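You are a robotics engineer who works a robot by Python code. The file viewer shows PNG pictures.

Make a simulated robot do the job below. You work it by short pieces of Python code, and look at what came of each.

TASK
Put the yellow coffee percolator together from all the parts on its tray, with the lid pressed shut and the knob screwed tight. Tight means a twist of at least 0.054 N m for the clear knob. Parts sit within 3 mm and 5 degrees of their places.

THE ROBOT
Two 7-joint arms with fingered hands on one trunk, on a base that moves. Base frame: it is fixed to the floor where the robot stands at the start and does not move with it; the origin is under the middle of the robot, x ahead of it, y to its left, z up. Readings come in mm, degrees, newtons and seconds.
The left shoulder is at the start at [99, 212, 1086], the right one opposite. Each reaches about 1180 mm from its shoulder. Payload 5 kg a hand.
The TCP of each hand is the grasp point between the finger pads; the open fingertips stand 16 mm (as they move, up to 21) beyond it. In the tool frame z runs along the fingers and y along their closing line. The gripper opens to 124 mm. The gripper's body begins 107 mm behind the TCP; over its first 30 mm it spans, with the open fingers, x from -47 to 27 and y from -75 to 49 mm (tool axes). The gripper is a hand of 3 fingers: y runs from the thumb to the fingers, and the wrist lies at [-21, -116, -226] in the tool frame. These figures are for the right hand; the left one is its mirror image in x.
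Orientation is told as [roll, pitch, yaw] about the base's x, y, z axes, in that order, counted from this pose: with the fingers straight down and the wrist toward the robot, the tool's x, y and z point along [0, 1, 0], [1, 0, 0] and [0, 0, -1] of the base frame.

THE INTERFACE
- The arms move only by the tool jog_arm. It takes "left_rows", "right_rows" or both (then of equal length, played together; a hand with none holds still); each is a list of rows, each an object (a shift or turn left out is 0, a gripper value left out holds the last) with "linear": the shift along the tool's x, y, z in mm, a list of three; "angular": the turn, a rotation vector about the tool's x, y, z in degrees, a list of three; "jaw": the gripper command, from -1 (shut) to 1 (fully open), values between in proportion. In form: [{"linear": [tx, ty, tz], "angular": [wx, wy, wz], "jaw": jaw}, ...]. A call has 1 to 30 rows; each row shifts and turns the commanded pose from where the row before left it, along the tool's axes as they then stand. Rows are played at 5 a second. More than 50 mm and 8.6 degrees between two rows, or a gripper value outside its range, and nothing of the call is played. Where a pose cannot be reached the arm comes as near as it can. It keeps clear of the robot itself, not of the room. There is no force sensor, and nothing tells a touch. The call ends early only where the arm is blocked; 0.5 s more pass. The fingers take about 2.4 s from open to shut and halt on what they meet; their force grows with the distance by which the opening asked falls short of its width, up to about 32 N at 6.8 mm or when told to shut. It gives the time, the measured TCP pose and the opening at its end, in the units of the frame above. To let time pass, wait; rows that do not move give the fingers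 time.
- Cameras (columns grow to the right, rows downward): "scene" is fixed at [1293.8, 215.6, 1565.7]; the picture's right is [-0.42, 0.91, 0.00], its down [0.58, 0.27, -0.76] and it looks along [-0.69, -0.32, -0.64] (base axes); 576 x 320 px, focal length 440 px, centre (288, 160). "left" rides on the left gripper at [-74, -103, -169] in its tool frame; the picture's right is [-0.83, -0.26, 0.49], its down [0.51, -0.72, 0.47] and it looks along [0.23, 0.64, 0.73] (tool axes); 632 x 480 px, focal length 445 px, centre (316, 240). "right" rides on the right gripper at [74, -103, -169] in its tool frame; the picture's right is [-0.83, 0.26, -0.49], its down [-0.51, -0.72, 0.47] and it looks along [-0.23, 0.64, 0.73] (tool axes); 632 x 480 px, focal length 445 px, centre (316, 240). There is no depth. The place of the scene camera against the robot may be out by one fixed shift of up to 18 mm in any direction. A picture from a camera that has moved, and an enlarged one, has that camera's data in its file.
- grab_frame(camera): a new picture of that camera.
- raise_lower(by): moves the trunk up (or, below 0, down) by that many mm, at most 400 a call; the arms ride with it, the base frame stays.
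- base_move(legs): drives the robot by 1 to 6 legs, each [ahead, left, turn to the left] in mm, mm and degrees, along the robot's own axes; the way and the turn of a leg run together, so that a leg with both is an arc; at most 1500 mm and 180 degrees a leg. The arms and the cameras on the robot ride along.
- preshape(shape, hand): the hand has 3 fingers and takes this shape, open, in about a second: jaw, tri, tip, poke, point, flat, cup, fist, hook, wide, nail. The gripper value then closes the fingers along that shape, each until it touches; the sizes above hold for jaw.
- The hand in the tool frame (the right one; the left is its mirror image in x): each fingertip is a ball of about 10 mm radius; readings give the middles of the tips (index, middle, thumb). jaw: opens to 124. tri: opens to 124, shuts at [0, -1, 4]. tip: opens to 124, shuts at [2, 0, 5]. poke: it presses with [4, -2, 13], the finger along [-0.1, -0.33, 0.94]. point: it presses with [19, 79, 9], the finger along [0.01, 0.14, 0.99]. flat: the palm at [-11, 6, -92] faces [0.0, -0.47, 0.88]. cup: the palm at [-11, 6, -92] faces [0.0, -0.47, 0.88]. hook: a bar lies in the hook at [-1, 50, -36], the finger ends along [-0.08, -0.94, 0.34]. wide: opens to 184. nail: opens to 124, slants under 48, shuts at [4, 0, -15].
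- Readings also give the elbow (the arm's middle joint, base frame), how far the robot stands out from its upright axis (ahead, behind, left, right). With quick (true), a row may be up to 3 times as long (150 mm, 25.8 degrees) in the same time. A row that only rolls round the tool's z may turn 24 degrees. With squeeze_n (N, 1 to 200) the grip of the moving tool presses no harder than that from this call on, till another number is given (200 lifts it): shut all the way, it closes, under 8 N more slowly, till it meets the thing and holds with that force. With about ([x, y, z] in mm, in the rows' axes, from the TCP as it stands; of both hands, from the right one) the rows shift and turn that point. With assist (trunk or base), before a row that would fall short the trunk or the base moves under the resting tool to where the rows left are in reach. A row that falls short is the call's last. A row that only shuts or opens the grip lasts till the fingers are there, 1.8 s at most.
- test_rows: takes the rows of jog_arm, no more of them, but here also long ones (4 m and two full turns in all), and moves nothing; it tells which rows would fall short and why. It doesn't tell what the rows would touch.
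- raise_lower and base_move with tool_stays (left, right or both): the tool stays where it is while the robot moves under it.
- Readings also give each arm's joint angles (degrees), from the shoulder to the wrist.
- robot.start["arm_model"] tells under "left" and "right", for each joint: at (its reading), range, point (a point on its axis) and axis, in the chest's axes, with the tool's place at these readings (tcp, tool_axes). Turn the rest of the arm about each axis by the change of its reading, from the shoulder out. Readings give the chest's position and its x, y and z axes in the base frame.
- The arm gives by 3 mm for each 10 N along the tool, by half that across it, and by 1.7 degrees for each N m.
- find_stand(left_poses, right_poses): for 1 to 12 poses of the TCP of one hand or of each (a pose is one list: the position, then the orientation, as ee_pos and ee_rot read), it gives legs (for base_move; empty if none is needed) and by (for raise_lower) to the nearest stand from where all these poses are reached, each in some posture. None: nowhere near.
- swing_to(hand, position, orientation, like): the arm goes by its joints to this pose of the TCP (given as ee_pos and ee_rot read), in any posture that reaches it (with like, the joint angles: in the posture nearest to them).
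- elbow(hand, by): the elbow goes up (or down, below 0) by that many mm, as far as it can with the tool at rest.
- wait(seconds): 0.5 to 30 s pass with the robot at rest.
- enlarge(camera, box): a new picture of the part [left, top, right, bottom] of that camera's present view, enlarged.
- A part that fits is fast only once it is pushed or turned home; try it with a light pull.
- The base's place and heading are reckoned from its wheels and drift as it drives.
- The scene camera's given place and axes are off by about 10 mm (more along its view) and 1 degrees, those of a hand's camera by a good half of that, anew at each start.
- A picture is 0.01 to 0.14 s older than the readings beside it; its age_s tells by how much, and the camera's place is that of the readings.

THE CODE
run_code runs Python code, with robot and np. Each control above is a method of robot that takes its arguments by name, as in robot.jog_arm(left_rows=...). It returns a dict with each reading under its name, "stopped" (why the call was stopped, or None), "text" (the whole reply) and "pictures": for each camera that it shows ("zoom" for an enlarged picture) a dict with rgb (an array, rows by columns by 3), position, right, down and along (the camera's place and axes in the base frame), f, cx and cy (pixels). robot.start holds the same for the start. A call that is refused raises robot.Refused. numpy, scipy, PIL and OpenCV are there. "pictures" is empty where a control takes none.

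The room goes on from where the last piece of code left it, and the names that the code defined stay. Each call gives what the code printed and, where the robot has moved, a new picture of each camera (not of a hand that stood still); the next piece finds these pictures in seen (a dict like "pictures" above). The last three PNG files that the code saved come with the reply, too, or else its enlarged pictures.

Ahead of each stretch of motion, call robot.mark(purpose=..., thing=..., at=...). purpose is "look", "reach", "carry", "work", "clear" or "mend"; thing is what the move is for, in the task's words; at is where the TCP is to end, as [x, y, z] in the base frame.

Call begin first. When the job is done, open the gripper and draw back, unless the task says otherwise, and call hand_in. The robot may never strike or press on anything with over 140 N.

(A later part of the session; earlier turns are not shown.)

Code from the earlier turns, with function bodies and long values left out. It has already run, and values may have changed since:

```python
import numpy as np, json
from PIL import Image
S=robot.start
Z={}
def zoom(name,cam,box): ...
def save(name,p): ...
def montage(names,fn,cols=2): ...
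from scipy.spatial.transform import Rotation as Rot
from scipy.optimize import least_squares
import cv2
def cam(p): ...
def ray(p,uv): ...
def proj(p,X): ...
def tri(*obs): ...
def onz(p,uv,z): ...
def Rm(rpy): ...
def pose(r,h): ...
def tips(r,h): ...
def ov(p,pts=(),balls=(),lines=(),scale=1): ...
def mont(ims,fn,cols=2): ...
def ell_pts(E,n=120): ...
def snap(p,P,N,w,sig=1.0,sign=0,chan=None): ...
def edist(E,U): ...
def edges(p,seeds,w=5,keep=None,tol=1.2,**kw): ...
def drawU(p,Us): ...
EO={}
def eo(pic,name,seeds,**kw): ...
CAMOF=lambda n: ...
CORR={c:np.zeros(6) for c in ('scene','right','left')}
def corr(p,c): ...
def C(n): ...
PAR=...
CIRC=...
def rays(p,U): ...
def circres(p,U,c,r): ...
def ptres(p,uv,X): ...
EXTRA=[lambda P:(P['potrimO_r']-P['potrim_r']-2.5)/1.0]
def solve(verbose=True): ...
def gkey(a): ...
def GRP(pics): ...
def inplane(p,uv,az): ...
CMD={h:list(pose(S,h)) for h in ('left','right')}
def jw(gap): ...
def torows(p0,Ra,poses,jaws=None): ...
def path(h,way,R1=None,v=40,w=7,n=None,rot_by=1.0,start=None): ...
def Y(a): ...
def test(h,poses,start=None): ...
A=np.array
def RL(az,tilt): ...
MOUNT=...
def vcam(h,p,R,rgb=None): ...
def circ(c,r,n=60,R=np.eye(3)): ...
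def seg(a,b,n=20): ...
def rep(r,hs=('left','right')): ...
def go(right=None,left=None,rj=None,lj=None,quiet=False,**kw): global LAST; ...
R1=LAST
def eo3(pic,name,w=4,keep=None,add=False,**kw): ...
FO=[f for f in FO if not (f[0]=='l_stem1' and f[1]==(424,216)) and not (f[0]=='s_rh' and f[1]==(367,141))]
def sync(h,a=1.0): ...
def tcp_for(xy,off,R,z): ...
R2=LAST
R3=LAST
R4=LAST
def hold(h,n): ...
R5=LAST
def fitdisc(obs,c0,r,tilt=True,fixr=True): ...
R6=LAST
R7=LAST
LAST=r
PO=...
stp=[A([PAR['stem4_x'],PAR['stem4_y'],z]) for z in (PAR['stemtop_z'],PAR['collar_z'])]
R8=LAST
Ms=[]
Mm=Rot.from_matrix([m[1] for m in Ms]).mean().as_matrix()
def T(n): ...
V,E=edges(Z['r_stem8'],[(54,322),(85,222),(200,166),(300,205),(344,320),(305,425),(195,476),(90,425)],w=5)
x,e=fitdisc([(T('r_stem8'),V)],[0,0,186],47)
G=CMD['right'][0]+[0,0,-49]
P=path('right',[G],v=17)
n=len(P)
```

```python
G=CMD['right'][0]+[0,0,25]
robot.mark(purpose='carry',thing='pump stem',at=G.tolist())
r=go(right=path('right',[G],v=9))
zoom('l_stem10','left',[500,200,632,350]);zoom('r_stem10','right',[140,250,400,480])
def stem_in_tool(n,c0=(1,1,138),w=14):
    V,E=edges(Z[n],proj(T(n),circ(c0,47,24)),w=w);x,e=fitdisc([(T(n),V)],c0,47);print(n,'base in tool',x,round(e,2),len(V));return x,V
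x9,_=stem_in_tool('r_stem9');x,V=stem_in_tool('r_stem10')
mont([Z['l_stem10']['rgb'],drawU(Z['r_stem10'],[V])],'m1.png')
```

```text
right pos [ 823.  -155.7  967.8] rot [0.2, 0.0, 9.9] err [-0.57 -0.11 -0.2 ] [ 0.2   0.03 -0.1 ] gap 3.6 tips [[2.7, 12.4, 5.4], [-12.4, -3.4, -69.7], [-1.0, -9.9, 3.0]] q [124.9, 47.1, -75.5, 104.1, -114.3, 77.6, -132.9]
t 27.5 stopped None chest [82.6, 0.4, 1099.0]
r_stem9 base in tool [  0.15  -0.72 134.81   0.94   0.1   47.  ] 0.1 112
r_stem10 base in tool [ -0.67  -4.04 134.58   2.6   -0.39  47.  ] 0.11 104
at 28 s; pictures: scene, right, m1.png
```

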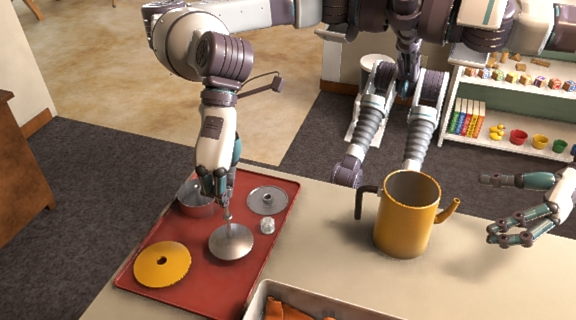

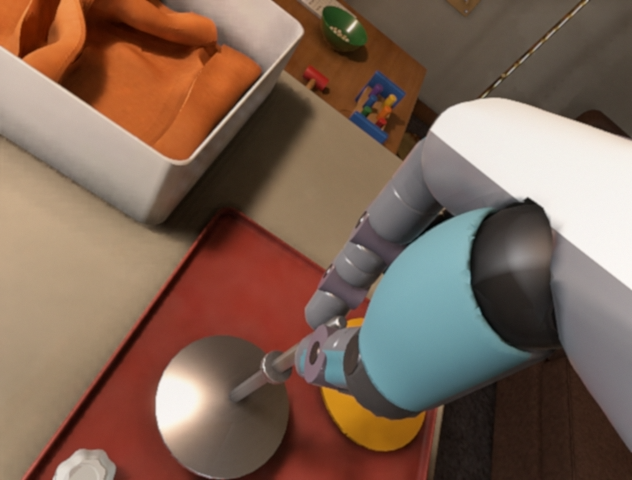

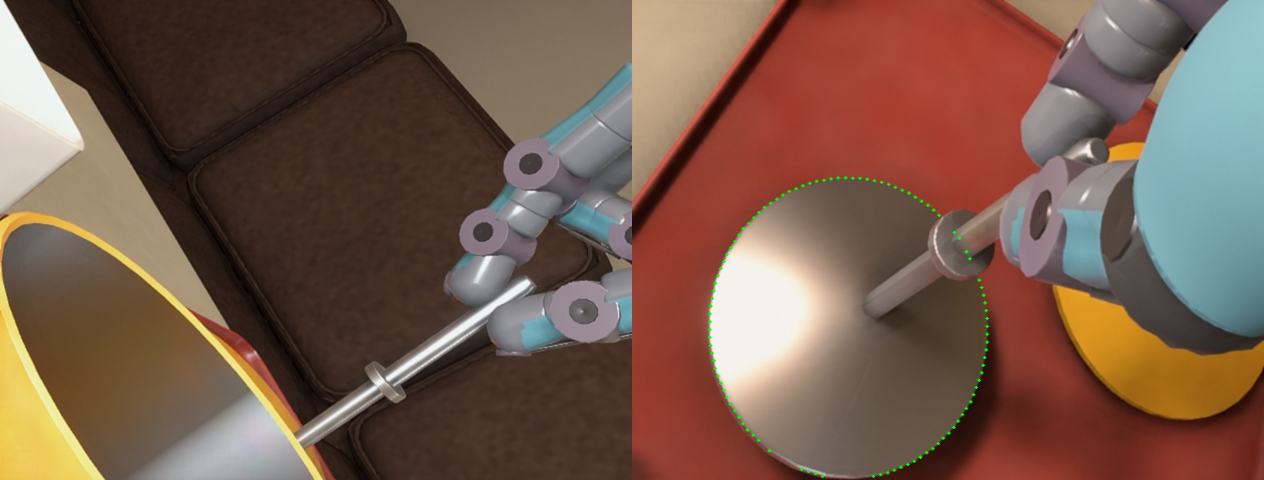

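```python
def level(R,axis_tool):
    a=R@(A(axis_tool,float)/np.linalg.norm(axis_tool));v=np.cross(a,[0,0,-1.]);s=np.linalg.norm(v)
    return Rot.from_rotvec(v/max(s,1e-9)*np.arcsin(s)).as_matrix()@R
pc=A([PAR['pot_x'],PAR['pot_y'],0])
Rg=level(Y(10),[-1.4,-5.3,130.6])
G=pc+[0,0,975]-Rg@x[:3]
p0=CMD['right'][0]
P=path('right',[p0+[-4,6,50],p0+[-35,65,125],[705,10,1126],G+[10,-25,11],G],Rg,v=26)
robot.mark(purpose='carry',thing='pump stem',at=G.tolist())
r=go(right=P)
R11=LAST
zoom('l_11','left',[420,200,632,440]);zoom('r_11','right',[110,270,360,480]);zoom('s_11','scene',[360,100,480,220])
x,V=stem_in_tool('r_11',x[:3])
mont([Z['l_11']['rgb'],drawU(Z['r_11'],[V]),Z['s_11']['rgb']],'m1.png',cols=3)
```

```text
right pos [ 640.5  161.5 1109.2] rot [0.6, -1.9, 9.9] err [ 0.94  1.48 -0.43] [-0.09  0.41 -0.09] gap 3.6 tips [[2.7, 12.4, 5.4], [-13.2, -2.2, -70.9], [-1.0, -9.9, 3.0]] q [141.6, 16.2, -74.7, 109.8, -108.4, 98.3, -99.1]
t 32.2 stopped None chest [82.8, 0.4, 1098.0]
r_11 base in tool [ -0.8   -4.84 135.31   1.05  -0.82  47.  ] 0.12 88
at 32 s; pictures: scene, right, m1.png
```

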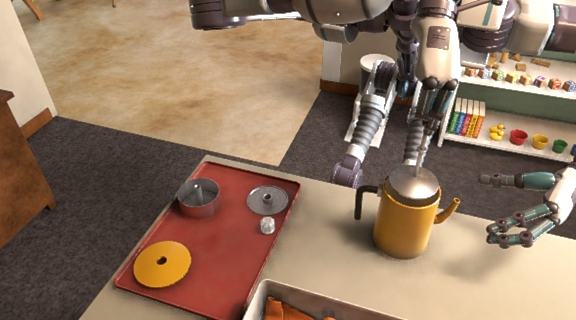

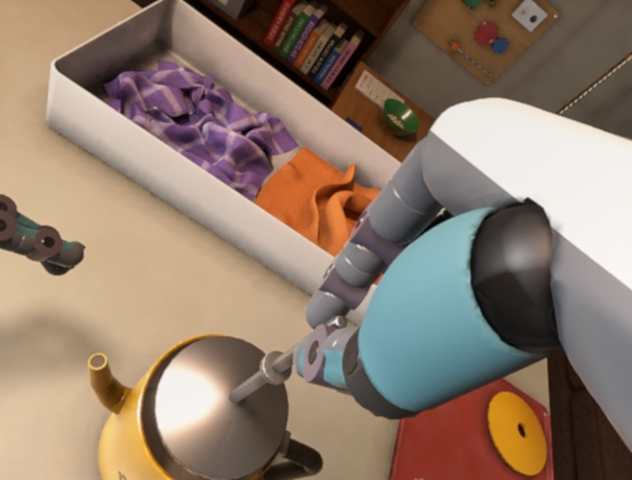

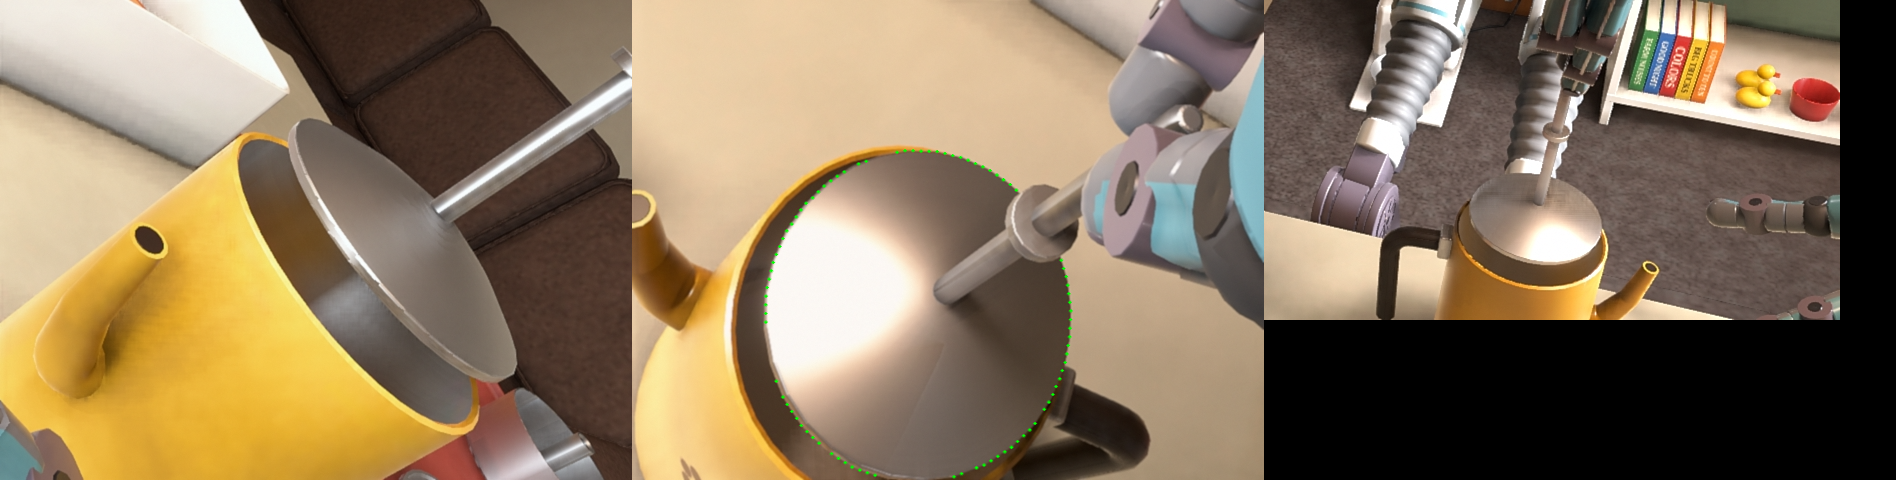

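```python
def anchored(n,w=5,keep=None,show=None):
    q=C(n);c=A([PAR['pot_x'],PAR['pot_y'],PAR['potrim_z']]);r_=PAR['potrimI_r']
    E=cv2.fitEllipse(proj(q,circ(c,r_,36)).astype(np.float32));P,N=ell_pts(E);U,ok=snap(Z[n],P,N,w,sign=1,chan=(1,.5,-1.5))
    if keep is not None: ok&=keep(U)
    U=U[ok]
    s=least_squares(lambda d:np.r_[circres(corr(q,np.r_[d,0,0,0,0]),U,c,r_),d*.1],[0,0],loss='cauchy',f_scale=.25)
    print(n,'cam shift',s.x,len(U),round(float(np.median(np.abs(s.fun))),2));return corr(q,np.r_[s.x,0,0,0,0])
ql=anchored('l_11');qs=C('s_11')
print('foot',tri((ql,(441,214)),(qs,(277,202))),'pot',pc)
p,R=pose(R11,'right');print('base via hand cam',p+R@x[:3],'via cmd',CMD['right'][0]+CMD['right'][1]@x[:3])
Vs,E=edges(Z['s_11'],[(205,212),(225,183),(265,174),(315,190),(338,228),(322,255),(285,264),(230,248)],w=3)
Vl,E=edges(Z['l_11'],[(289,140),(305,119),(365,150),(450,230),(505,320),(516,360),(498,377),(420,325),(340,235)],w=4)
print(fitdisc([(qs,Vs),(ql,Vl)],[641,161,975],47))
mont([drawU(Z['l_11'],[Vl]),drawU(Z['s_11'],[Vs]),ov(ql,lines=[circ(pc+[0,0,PAR['potrim_z']],52.1),seg(pc+[0,0,950],pc+[0,0,1060])])],'m1.png',cols=3)
```

```text
l_11 cam shift [0.03 0.16] 78 0.18
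foot (array([639.42, 162.14, 987.06]), [0.3, 0.3]) pot [640.83 161.03   0.  ]
base via hand cam [640.04 162.04 973.8 ] via cmd [640.08 160.77 974.23]
(array([641.79, 160.74, 973.58,  -0.47,   1.51,  47.  ]), 0.6632402502348067)
at 32 s; pictures: m1.png
```

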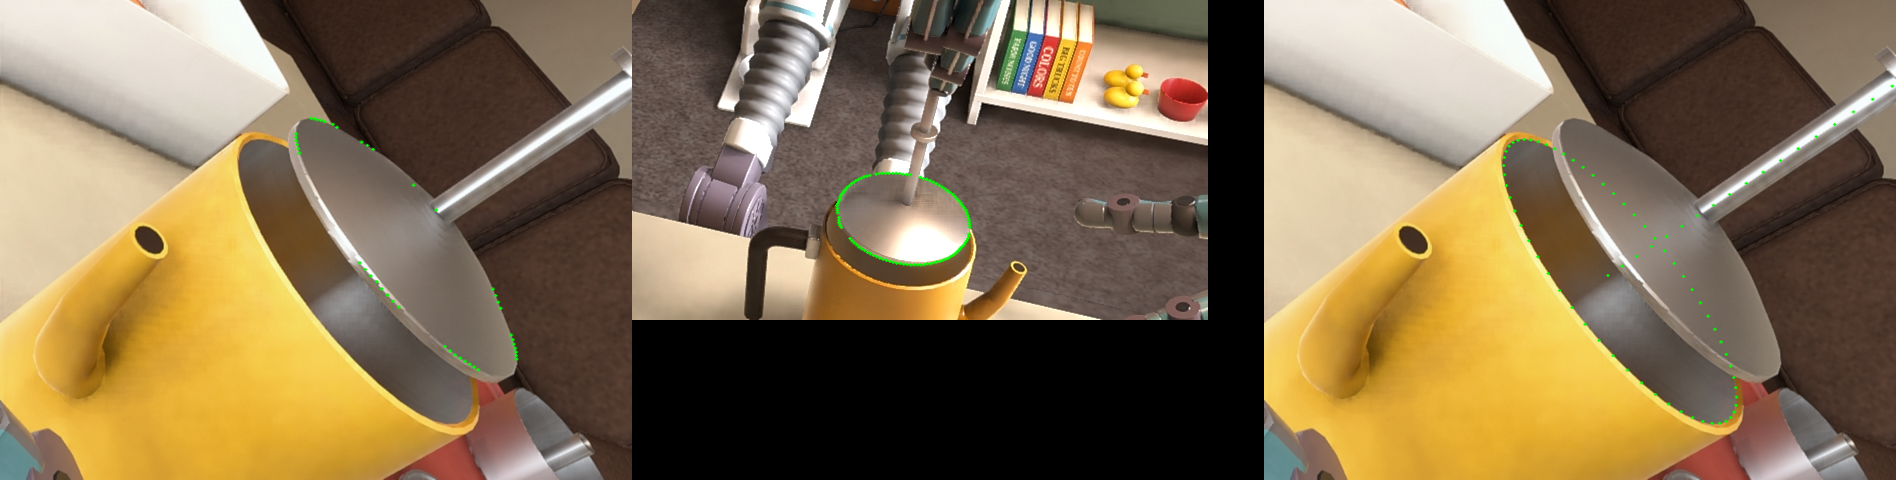

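```python
q=C('r_pot7')
for uv in [(335,313),(200,171),(291,437),(290,205)]:
    print([ (z,round(float(np.linalg.norm((onz(q,uv,z)-pc)[:2])),1)) for z in (800,804,808,812)])
G=CMD['right'][0]+[0.5,-0.5,0];G[2]=CMD['right'][0][2]-(974-809)
robot.mark(purpose='carry',thing='pump stem',at=G.tolist())
p0=CMD['right'][0]
P=path('right',[p0+[.5,-.5,-40],G],v=16)
r=go(right=P)
R12=LAST
zoom('l_12','left',[430,260,570,425]);zoom('r_12','right',[140,250,400,480]);zoom('s_12','scene',[365,150,461,210])
mont([Z['l_12']['rgb'],Z['r_12']['rgb'],Z['s_12']['rgb']],'m1.png',cols=3)
```

```text
[(800, 55.4), (804, 54.0), (808, 52.6), (812, 51.2)]
[(800, 55.5), (804, 54.4), (808, 53.3), (812, 52.3)]
[(800, 55.6), (804, 55.0), (808, 54.3), (812, 53.7)]
[(800, 56.7), (804, 55.1), (808, 53.6), (812, 52.1)]
right pos [641.6 161.1 943.6] rot [0.6, -1.9, 9.9] err [ 1.54  1.58 -1.03] [-0.09  0.41 -0.09] gap 3.6 tips [[2.7, 12.4, 5.4], [-13.2, -2.2, -70.9], [-1.0, -9.9, 3.0]] q [131.2, 17.8, -84.7, 117.1, -121.6, 92.6, -92.1]
t 35.2 stopped None chest [82.8, 0.5, 1098.0]
at 35 s; pictures: scene, right, m1.png
```

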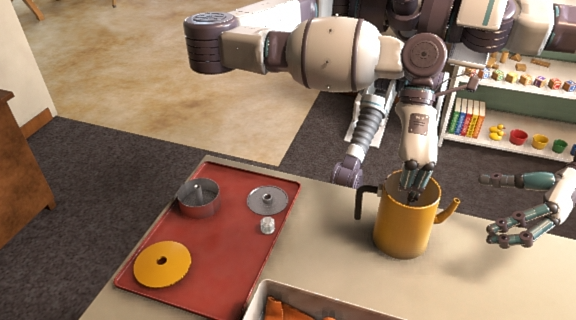

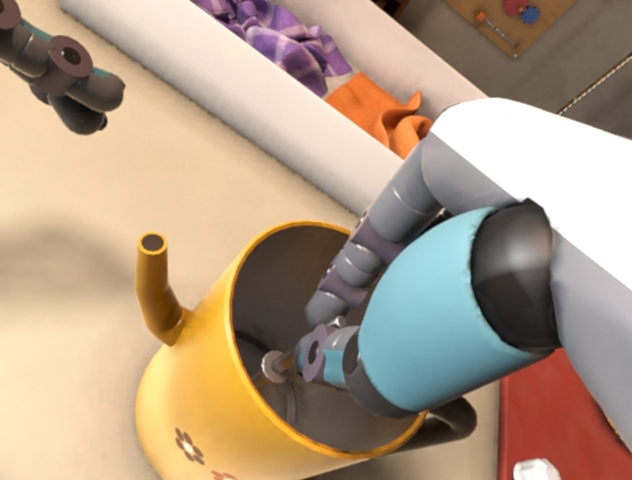

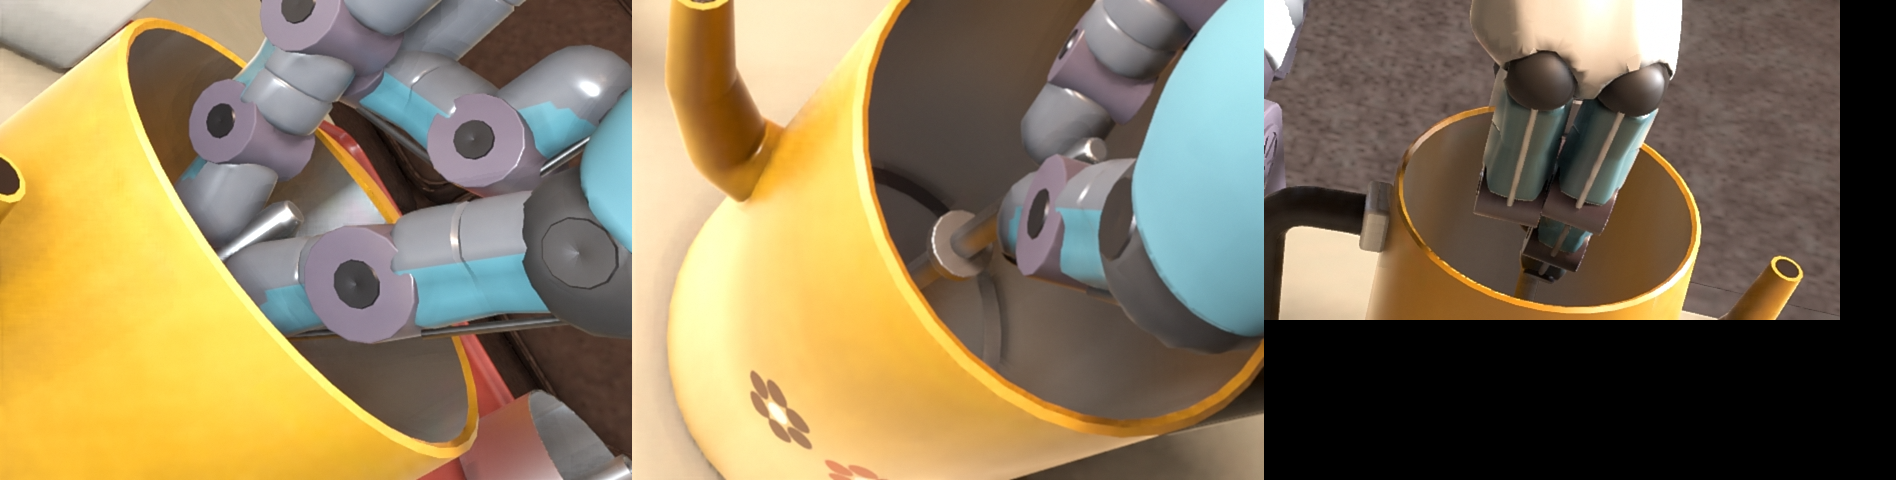

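```python
zoom('r_12b','right',[210,210,450,470])
ql=anchored('l_12',w=7);qr=anchored('r_12b',w=5);qr12=dict(Z['r_12']);qr12.update({k:qr[k] for k in ('position','right','down','along')})
X,e=tri((ql,(291,211)),(qr12,(461,151)));print('top',X,e,X-pc)
print('collar',onz(qr12,(332,241),X[2]-66.3)-pc)
o,M=cam(T('r_12'));o2,M2=cam(qr12);Rt=M2.T@M;pt=o2-Rt@o;print('tcp from rim',pt,'base',pt+Rt@x[:3]-pc)
```

```text
l_12 cam shift [-0.    0.06] 98 0.18
r_12b cam shift [0.51 0.11] 60 0.31
top [644.13 159.58 953.16] [0.4, 0.4] [  3.3   -1.46 953.16]
collar [  4.01  -1.57 886.86]
tcp from rim [641.69 159.15 945.36] base [  0.73  -1.22 809.96]
at 35 s; pictures: 102_zoom.png
```

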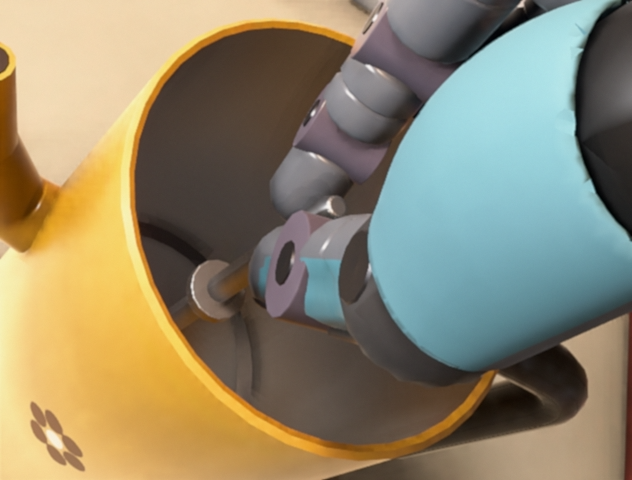

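```python
import inspect
GN=[.8,.8,.4,.1,.1,.06]
GX={}
def solve(verbose=True):
    keys=list(PAR);pics=sorted({a for a,b in EO}|{o[0] for o in PO}|{o[0] for o in FO});gs=GRP(pics)
    x0=np.r_[[PAR[k] for k in keys],CORR['scene'],CORR['right'],CORR['left'],np.zeros(6*len(gs))]
    def f(x,det=False):
        P=dict(zip(keys,x));n=len(keys);cc=dict(scene=x[n:n+6],right=x[n+6:n+12],left=x[n+12:n+18]);gx=x[n+18:].reshape(-1,6)
        Q={}
        for a in pics:
            g=gkey(a);Q[a]=corr(Z[a],cc[CAMOF(a)]+(gx[gs.index(g)] if g in gs else 0))
        r=[];lab=[]
        for (a,b),U in EO.items():
            ob,z,rr=CIRC[b];e=circres(Q[a],U,np.array([P[ob+'_x'],P[ob+'_y'],P[z]]),P[rr]);r.append(e/0.4*np.sqrt(8/len(U)));lab.append((a,b,round(float(np.sqrt((e**2).mean())),2)))
        for a,uv,ob,z in PO:
            e=ptres(Q[a],uv,np.array([P[ob+'_x'],P[ob+'_y'],P[z]]));r.append(e/0.6);lab.append((a,z,e.round(1).tolist()))
        for a,uv,X,s in FO:
            e=ptres(Q[a],uv,X);r.append(e/s);lab.append((a,'tip',e.round(1).tolist()))
        r+= [cc['scene']/[12,12,15,.8,.8,.8],cc['right']/[4,4,5,.5,.5,.5],cc['left']/[4,4,5,.5,.5,.5],(gx/[.8,.8,.8,.08,.08,.08]).ravel(),np.array([e(P) for e in EXTRA])]
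        return lab if det else np.concatenate(r)
    s=least_squares(f,x0);n=len(keys);sd=np.sqrt(np.diag(np.linalg.pinv(s.jac.T@s.jac)))
    PAR.update(zip(keys,s.x));GX.update(zip(gs,s.x[n+18:].reshape(-1,6)))
    for i,c in enumerate(('scene','right','left')):
        CORR[c]=s.x[n+6*i:n+6*i+6];print(c,CORR[c],'+-',sd[n+6*i:n+6*i+6])
    print('; '.join(f'{k} {v:.1f}' for k,v,d in zip(keys,s.x,sd)));print('cost',s.cost)
    if verbose: print(f(s.x,True))
def C(n): return corr(Z[n],CORR[CAMOF(n)]+GX.get(gkey(n),0))
eo('r_12b','potrimI',[(136,190),(160,90),(215,42),(280,29),(345,45),(150,280),(205,365),(300,430),(380,447),(450,425),(485,385)],w=5,chan=(1,.5,-1.5),sign=1,keep=lambda U:~((U[:,0]>345)&(U[:,1]<385)))
eo3('l_12','potrimI',w=5,chan=(1,.5,-1.5),sign=1,keep=lambda U:(U[:,1]>40+(U[:,0]-120)*1.0-30)|(U[:,0]<230))
eo3('s_12','potrimI',w=4,chan=(1,.5,-1.5),sign=1,keep=lambda U:(U[:,1]>160)|(U[:,0]<210))
solve(False);pc=A([PAR['pot_x'],PAR['pot_y'],0])
ql,qr12=C('l_12'),C('r_12')
X,e=tri((ql,(291,211)),(qr12,(461,151)));print('top',X,e,X-pc)
print('collar',onz(qr12,(332,241),X[2]-66.3)-pc)
x,_=stem_in_tool('r_11',x[:3])
o,M=cam(T('r_12'));o2,M2=cam(qr12);Rt=M2.T@M;pt=o2-Rt@o;print('tcp from rim',pt,'base',pt+Rt@x[:3]-pc,'top in tool',Rt.T@(X-pt))
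b=pt+Rt@x[:3]
im=ov(C('r_12b'),lines=[circ(b,47),circ(pc+[0,0,803],54)],scale=2);im=(255*(im/255.)**.6).astype(np.uint8)
Image.fromarray(im).save('m2.png')
mont([drawU(Z[k],[EO[(k,'potrimI')]]) for k in ('r_12b','l_12','s_12')],'m1.png',cols=3)
```

```text
r_12b potrimI 82 [319.4 236.5] [336.7 443.7]
l_12 potrimI 86 [298.8 235.5] [153.4 514.7]
s_12 potrimI 90 [283.3 208.2] [189.6 293.5]
scene [-12.41  12.08   1.31   0.14   0.18  -0.41] +- [1.95 1.55 1.25 0.1  0.12 0.07]
right [-0.88 -0.82 -0.52  0.18  0.13  0.06] +- [0.67 0.73 0.87 0.1  0.1  0.09]
left [ 0.82  5.61  4.28  0.21 -0.41 -0.11] +- [0.91 0.98 1.32 0.11 0.11 0.11]
stem_x 909.2; stem_y -131.6; lid_x 916.9; lid_y -263.6; bas_x 736.5; bas_y -292.2; knob_x 740.9; knob_y -111.4; spr_x 660.1; spr_y -153.0; pot_x 641.1; pot_y 160.8; stembase_z 806.3; stembase_r 46.9; lid_z 813.4; lid_r 57.6; lidhole_z 822.4; lidhole_r 10.8; basrim_z 845.6; basrim_r 47.5; spr_z 807.4; spr_r 48.8; potrim_z 955.0; potrimO_r 55.0; stemtop_z 952.4; collar_z 886.2; stemfoot_z 819.2; tube_z 861.9; knobtop_z 837.0; hub_z 818.8; stem2_x 852.1; stem2_y -145.5; potrimI_r 51.9; stem3_x 809.9; stem3_y -158.1; stem4_x 823.2; stem4_y -154.4
cost 53.74337313243577
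top [641.83 162.   954.29] [0.3, 0.3] [  0.78   1.18 954.29]
collar [  1.18   0.75 887.99]
r_11 base in tool [ -0.62  -5.26 135.89   1.05  -0.88  47.  ] 0.13 88
tcp from rim [640.84 160.53 944.56] base [ -0.83   0.56 808.57] top in tool [ 1.38  1.57 -9.67]
at 35 s; pictures: m2.png, m1.png
```

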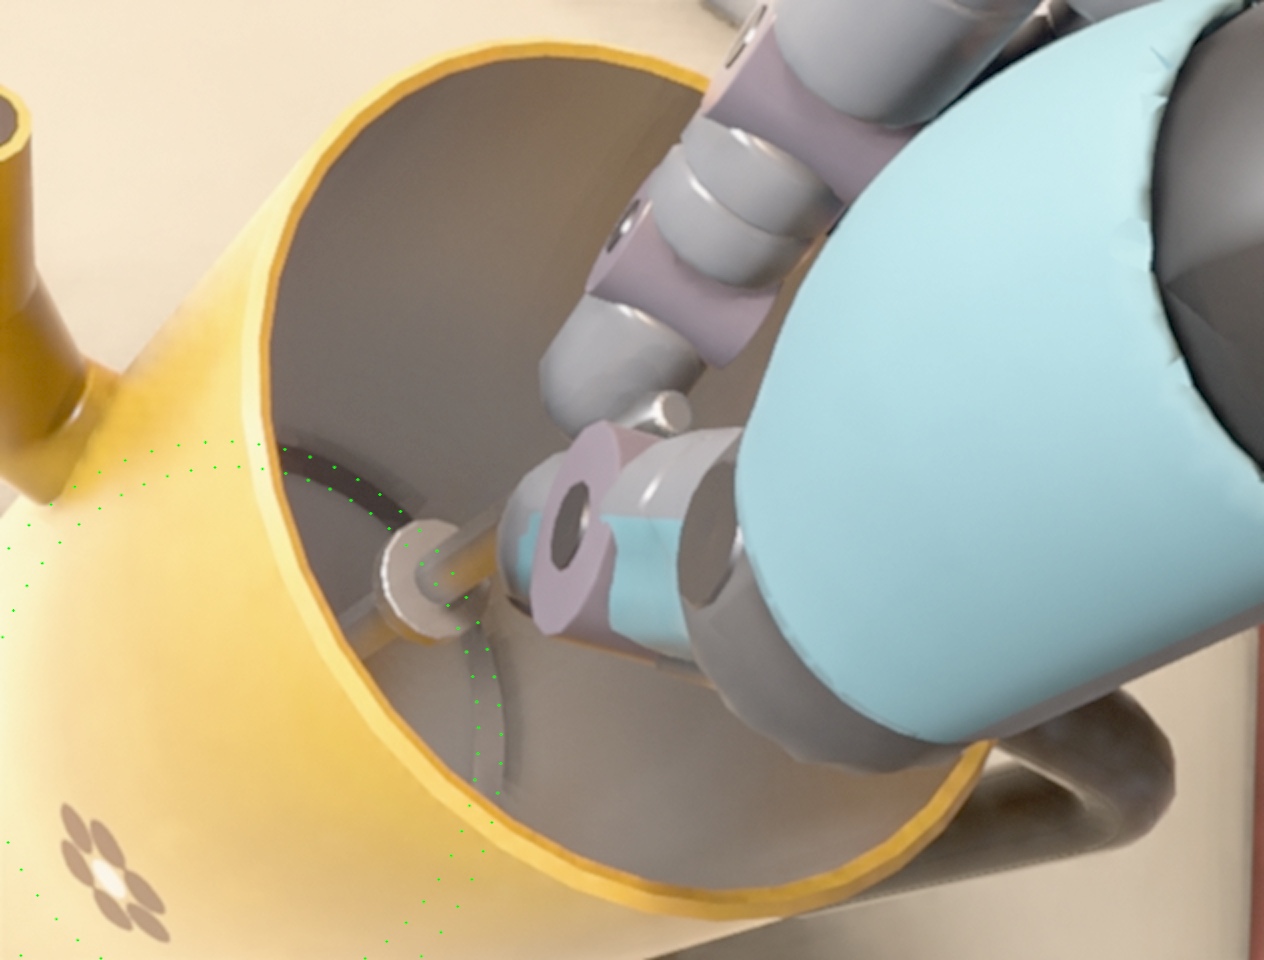

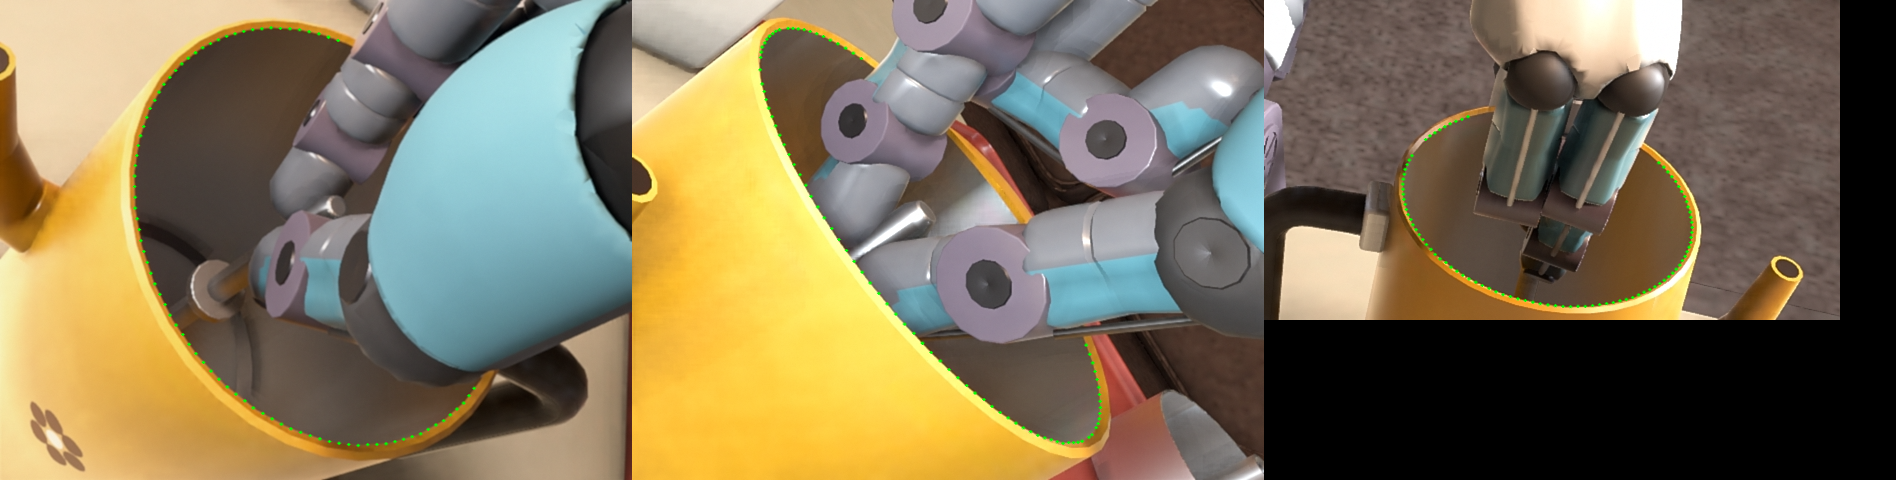

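```python
G=CMD['right'][0]+[0,-0.7,-4.5]
robot.mark(purpose='carry',thing='pump stem',at=G.tolist())
r=go(right=path('right',[G],n=3))
zoom('l_13','left',[430,260,570,425]);zoom('r_13','right',[210,210,450,470])
robot.mark(purpose='clear',thing='pump stem',at=G.tolist())
r=go(right=hold('right',2),rj=[jw(20)])
zoom('l_14','left',[430,260,570,425]);zoom('r_14','right',[210,210,450,470])
mont([Z[k]['rgb'] for k in ('l_13','r_13','l_14','r_14')],'m1.png')
```

```text
right pos [642.  159.9 942.2] rot [0.5, -2.1, 9.8] err [1.94 1.08 2.07] [-0.15  0.2  -0.19] gap 3.6 tips [[2.7, 12.4, 5.4], [-13.2, -2.2, -70.9], [-1.0, -9.9, 3.0]] q [131.0, 18.0, -84.8, 117.4, -122.0, 92.5, -92.0]
t 36.0 stopped None chest [82.5, 0.5, 1098.1]
right pos [640.  159.9 941. ] rot [0.5, -2.1, 9.9] err [-0.06  1.08  0.87] [-0.15  0.2  -0.09] gap 19.8 tips [[2.3, 20.0, 6.2], [-12.9, -2.8, -57.9], [-0.1, -20.6, 2.8]] q [130.9, 17.9, -84.9, 117.4, -122.0, 92.5, -91.9]
t 37.9 stopped None chest [82.8, 0.5, 1098.0]
at 38 s; pictures: scene, right, m1.png
```

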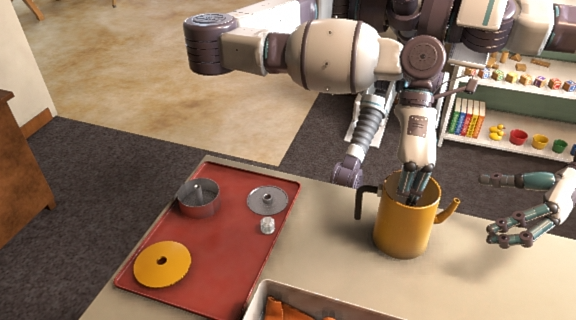

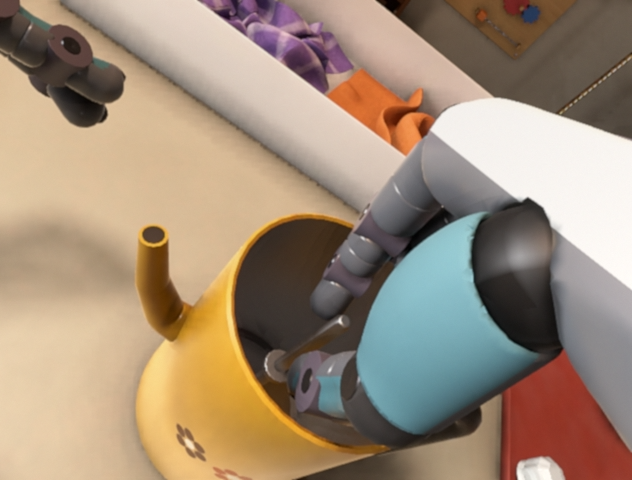

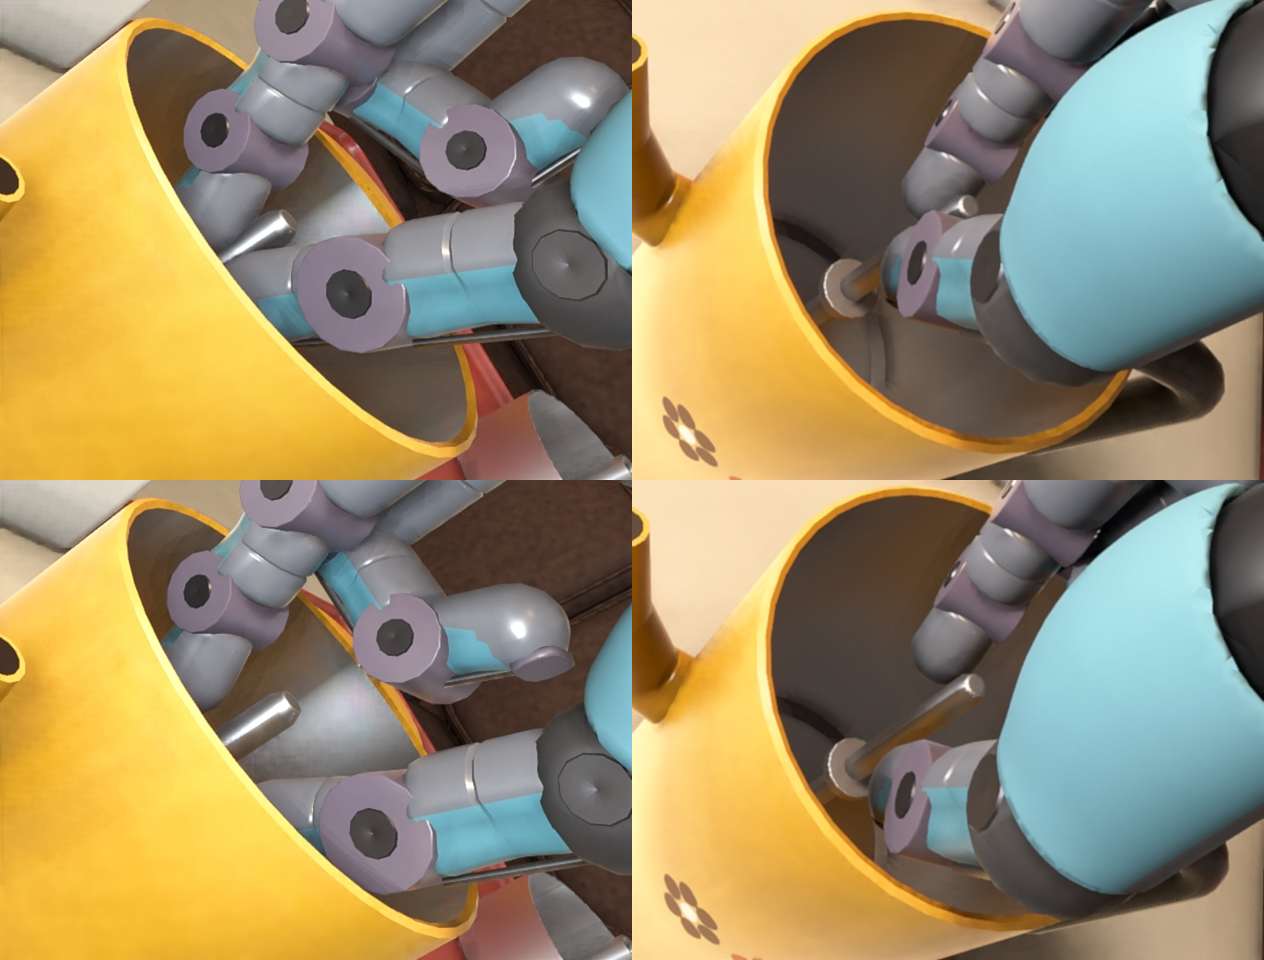

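```python
def rimfit(n,keep=None,w=8,prior=(.8,.8,.8,.08,.08,.08)):
    c=A([PAR['pot_x'],PAR['pot_y'],PAR['potrim_z']]);r_=PAR['potrimI_r'];q0=corr(Z[n],CORR[CAMOF(n)]);q=q0;d=np.zeros(6)
    for ww in (w,4,3):
        E=cv2.fitEllipse(proj(q,circ(c,r_,36)).astype(np.float32));P,N=ell_pts(E);U,ok=snap(Z[n],P,N,ww,sign=1,chan=(1,.5,-1.5))
        im=np.asarray(Z[n]['rgb']).astype(float);O=(U+N*3).round().astype(int);O[:,0]=O[:,0].clip(0,im.shape[1]-1);O[:,1]=O[:,1].clip(0,im.shape[0]-1);col=im[O[:,1],O[:,0]]
        ok&=(col[:,0]-col[:,2]>55)&(col[:,1]-col[:,2]>30)
        if keep is not None: ok&=keep(U)
        U=U[ok]
        s=least_squares(lambda d:np.r_[circres(corr(q0,d),U,c,r_)/.3,d/prior*.5],d,loss='soft_l1');d=s.x;q=corr(q0,d)
    print(n,'shift',d,len(U),round(float(np.median(np.abs(s.fun[:-6])))*.3,2));return q
def same(q,n):
    p=dict(Z[n]);p.update({k:q[k] for k in ('position','right','down','along')});return p
ql=rimfit('l_14');qr=rimfit('r_14')
X,e=tri((ql,(290,224)),(qr,(341,206)));print('top',X,e,X-pc);print('collar',onz(qr,(224,287),X[2]-66.2)-pc)
```

```text
l_14 shift [-0.45  1.31  2.09 -0.16 -0.26  0.02] 96 0.09
r_14 shift [-1.38  1.52 -0.55 -0.07 -0.05 -0.02] 72 0.05
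top [640.78 160.13 952.23] [0.0, 0.0] [ -0.27  -0.69 952.23]
collar [  0.36  -1.08 886.03]
at 38 s; pictures: none, as the robot has not moved
```

```python
STEM=A([640.9,160.1,952.2])
CMD['right'][0]=CMD['right'][0]+[0.8,1.0,0]
G=tcp_for((PAR['bas_x'],PAR['bas_y']),(1,0),Y(10),905)
p0=CMD['right'][0]
P1=path('right',[p0+[0,0,48]],n=3)
P2=path('right',[p0+[3,-25,85],[690,-60,1030],G+[-4,22,50],G],Y(10),v=42,start=P1[-1])
robot.mark(purpose='reach',thing='basket',at=G.tolist())
r=go(right=P1+P2,rj=[None]*5+[jw(36)])
R15=LAST
zoom('r_15','right',[140,230,400,480]);zoom('l_15','left',[430,260,570,425]);zoom('s_15','scene',[155,150,251,224])
mont([ov(C('r_15'),lines=[circ([PAR['bas_x'],PAR['bas_y'],PAR['basrim_z']],47.5)],pts=[A([PAR['bas_x'],PAR['bas_y'],PAR['tube_z']])]),ov(C('l_15'),pts=[STEM]),Z['s_15']['rgb']],'m1.png',cols=3)
```

```text
right pos [ 735.4 -295.1  904.8] rot [0.3, -0.1, 10.1] err [-1.24 -1.88 -0.2 ] [ 0.31 -0.05  0.1 ] gap 34.2 tips [[2.0, 27.9, 5.1], [-13.6, -3.4, -56.4], [-0.1, -28.8, 4.5]] q [120.4, 68.2, -77.7, 116.9, -112.3, 68.2, -138.3]
t 42.2 stopped None chest [82.8, 1.4, 1100.8]
at 42 s; pictures: scene, right, m1.png
```

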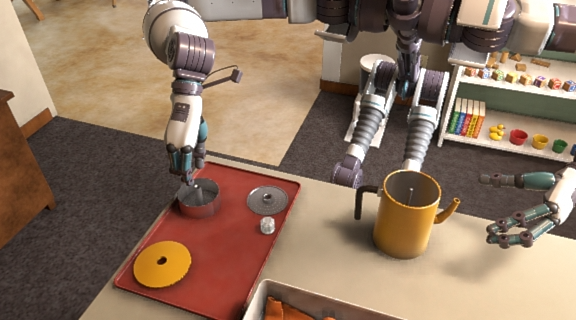

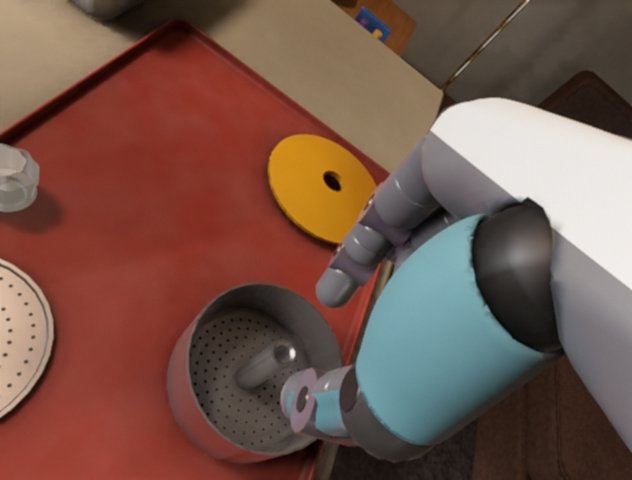

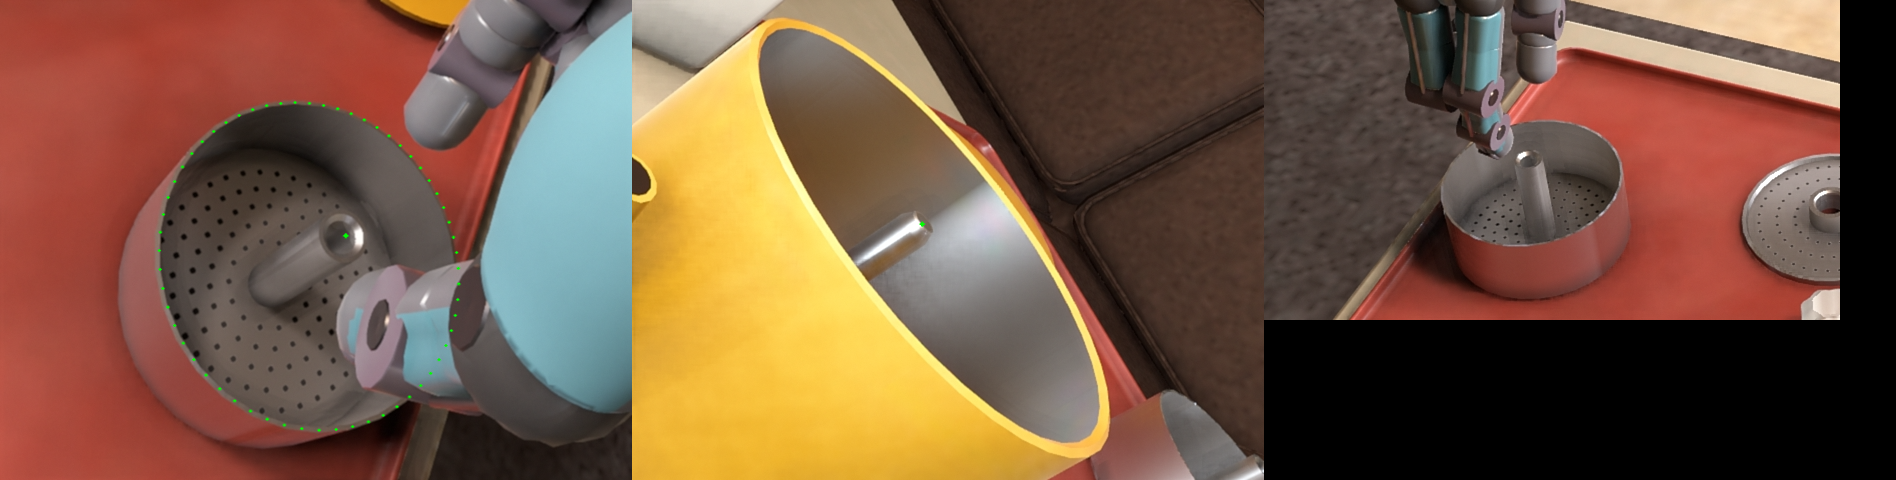

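```python
zoom('r_spr15','right',[0,130,130,430]);Z['r_15full']=seen['right']
eo3('r_15','basrim',w=4,keep=lambda U:~((U[:,0]>400)&(U[:,1]>255)))
xb,e=fitdisc([(T('r_15'),EO[('r_15','basrim')])],[2,1,60],47.5);print('rim in tool',xb,e)
tt=onz(T('r_15'),(343,236),xb[2]-16.3);print('tube top in tool',tt)
PO+=[('r_15',(343,236),'bas','tube_z')]
sync('right',0.5)
Rc=CMD['right'][1];G=CMD['right'][0]+Rc@(tt-[1.0,0.7,-4.7]);print(G)
robot.mark(purpose='reach',thing='basket',at=G.tolist())
P=path('right',[G],Y(10),v=17);n=len(P)
r=go(right=P+[P[-1]]*4,rj=[None]*(n+1)+[-1],squeeze_n=14)
zoom('r_16','right',[140,200,440,480]);zoom('s_16','scene',[155,150,251,224])
mont([Z[k]['rgb'] for k in ('r_16','s_16')],'m1.png')
```

```text
r_15 basrim 75 [308.9 267.8] [293.2 334. ]
rim in tool [ 2.6   1.29 59.21 -0.86  0.97 47.5 ] 0.13481966002311216
tube top in tool [ 3.65  1.34 42.91]
[ 736.2  -291.31  857.3 ]
right pos [ 735.5 -293.3  857.3] rot [0.0, 0.0, 9.7] err [-0.7  -1.99  0.  ] [ 0.  -0.  -0.3] gap 9.5 tips [[2.9, 12.4, 5.4], [-12.9, -4.1, -67.0], [-0.7, -15.9, 3.1]] q [118.4, 68.1, -81.2, 117.4, -116.7, 64.7, -135.7]
t 45.6 stopped None chest [83.4, 1.5, 1096.8]
at 46 s; pictures: scene, right, m1.png
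```

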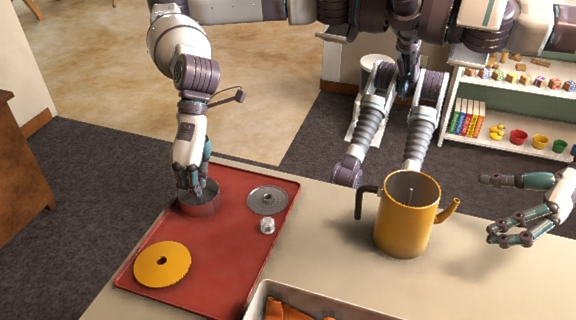

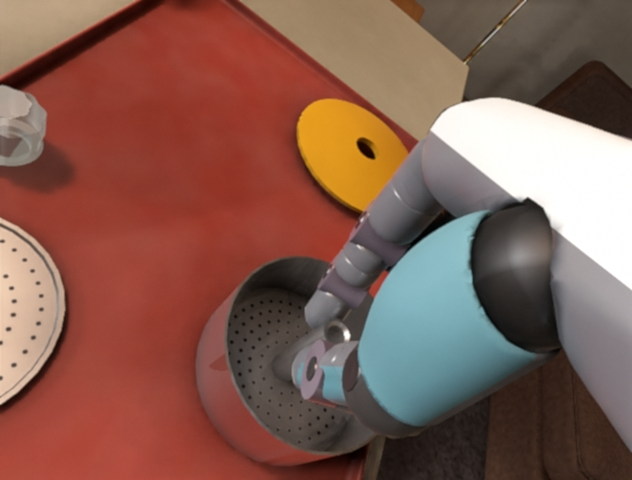

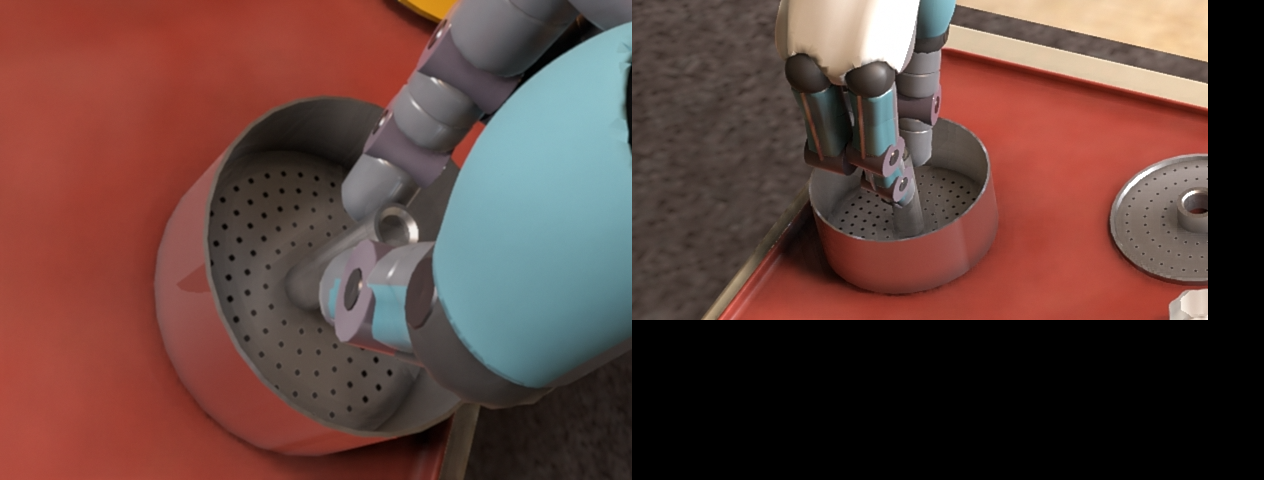

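```python
R16=LAST;zoom('r_spr16','right',[0,200,200,420]);zoom('r_knob16','right',[0,75,106,175])
sync('right',0.5)
Rg=level(Y(10),[0,-0.025,1])
G=A([STEM[0],STEM[1],972])-Rg@A([1,-3.3,54])
p0=CMD['right'][0]
P=path('right',[p0+[0,2,40],p0+[-15,70,125],[675,-20,1040],G+[4,-28,10],G],Rg,v=30)
robot.mark(purpose='carry',thing='basket',at=G.tolist())
r=go(right=P)
R17=LAST
zoom('l_17','left',[420,210,632,440]);zoom('r_17','right',[140,200,440,480]);zoom('s_17','scene',[360,125,470,215])
mont([Z[k]['rgb'] for k in ('l_17','r_17','s_17')],'m1.png',cols=3)
```

```text
right pos [ 643.3  161.  1024.1] rot [0.0, -1.3, 10.0] err [ 0.31  1.55 -1.97] [-0.02  0.13  0.  ] gap 0.2 tips [[4.0, 5.7, 5.2], [-12.1, -3.4, -71.4], [-0.6, -8.2, 2.9]] q [136.2, 16.9, -79.4, 113.5, -114.1, 95.6, -96.4]
t 50.4 stopped None chest [82.1, 0.3, 1097.6]
at 50 s; pictures: scene, right, m1.png
```

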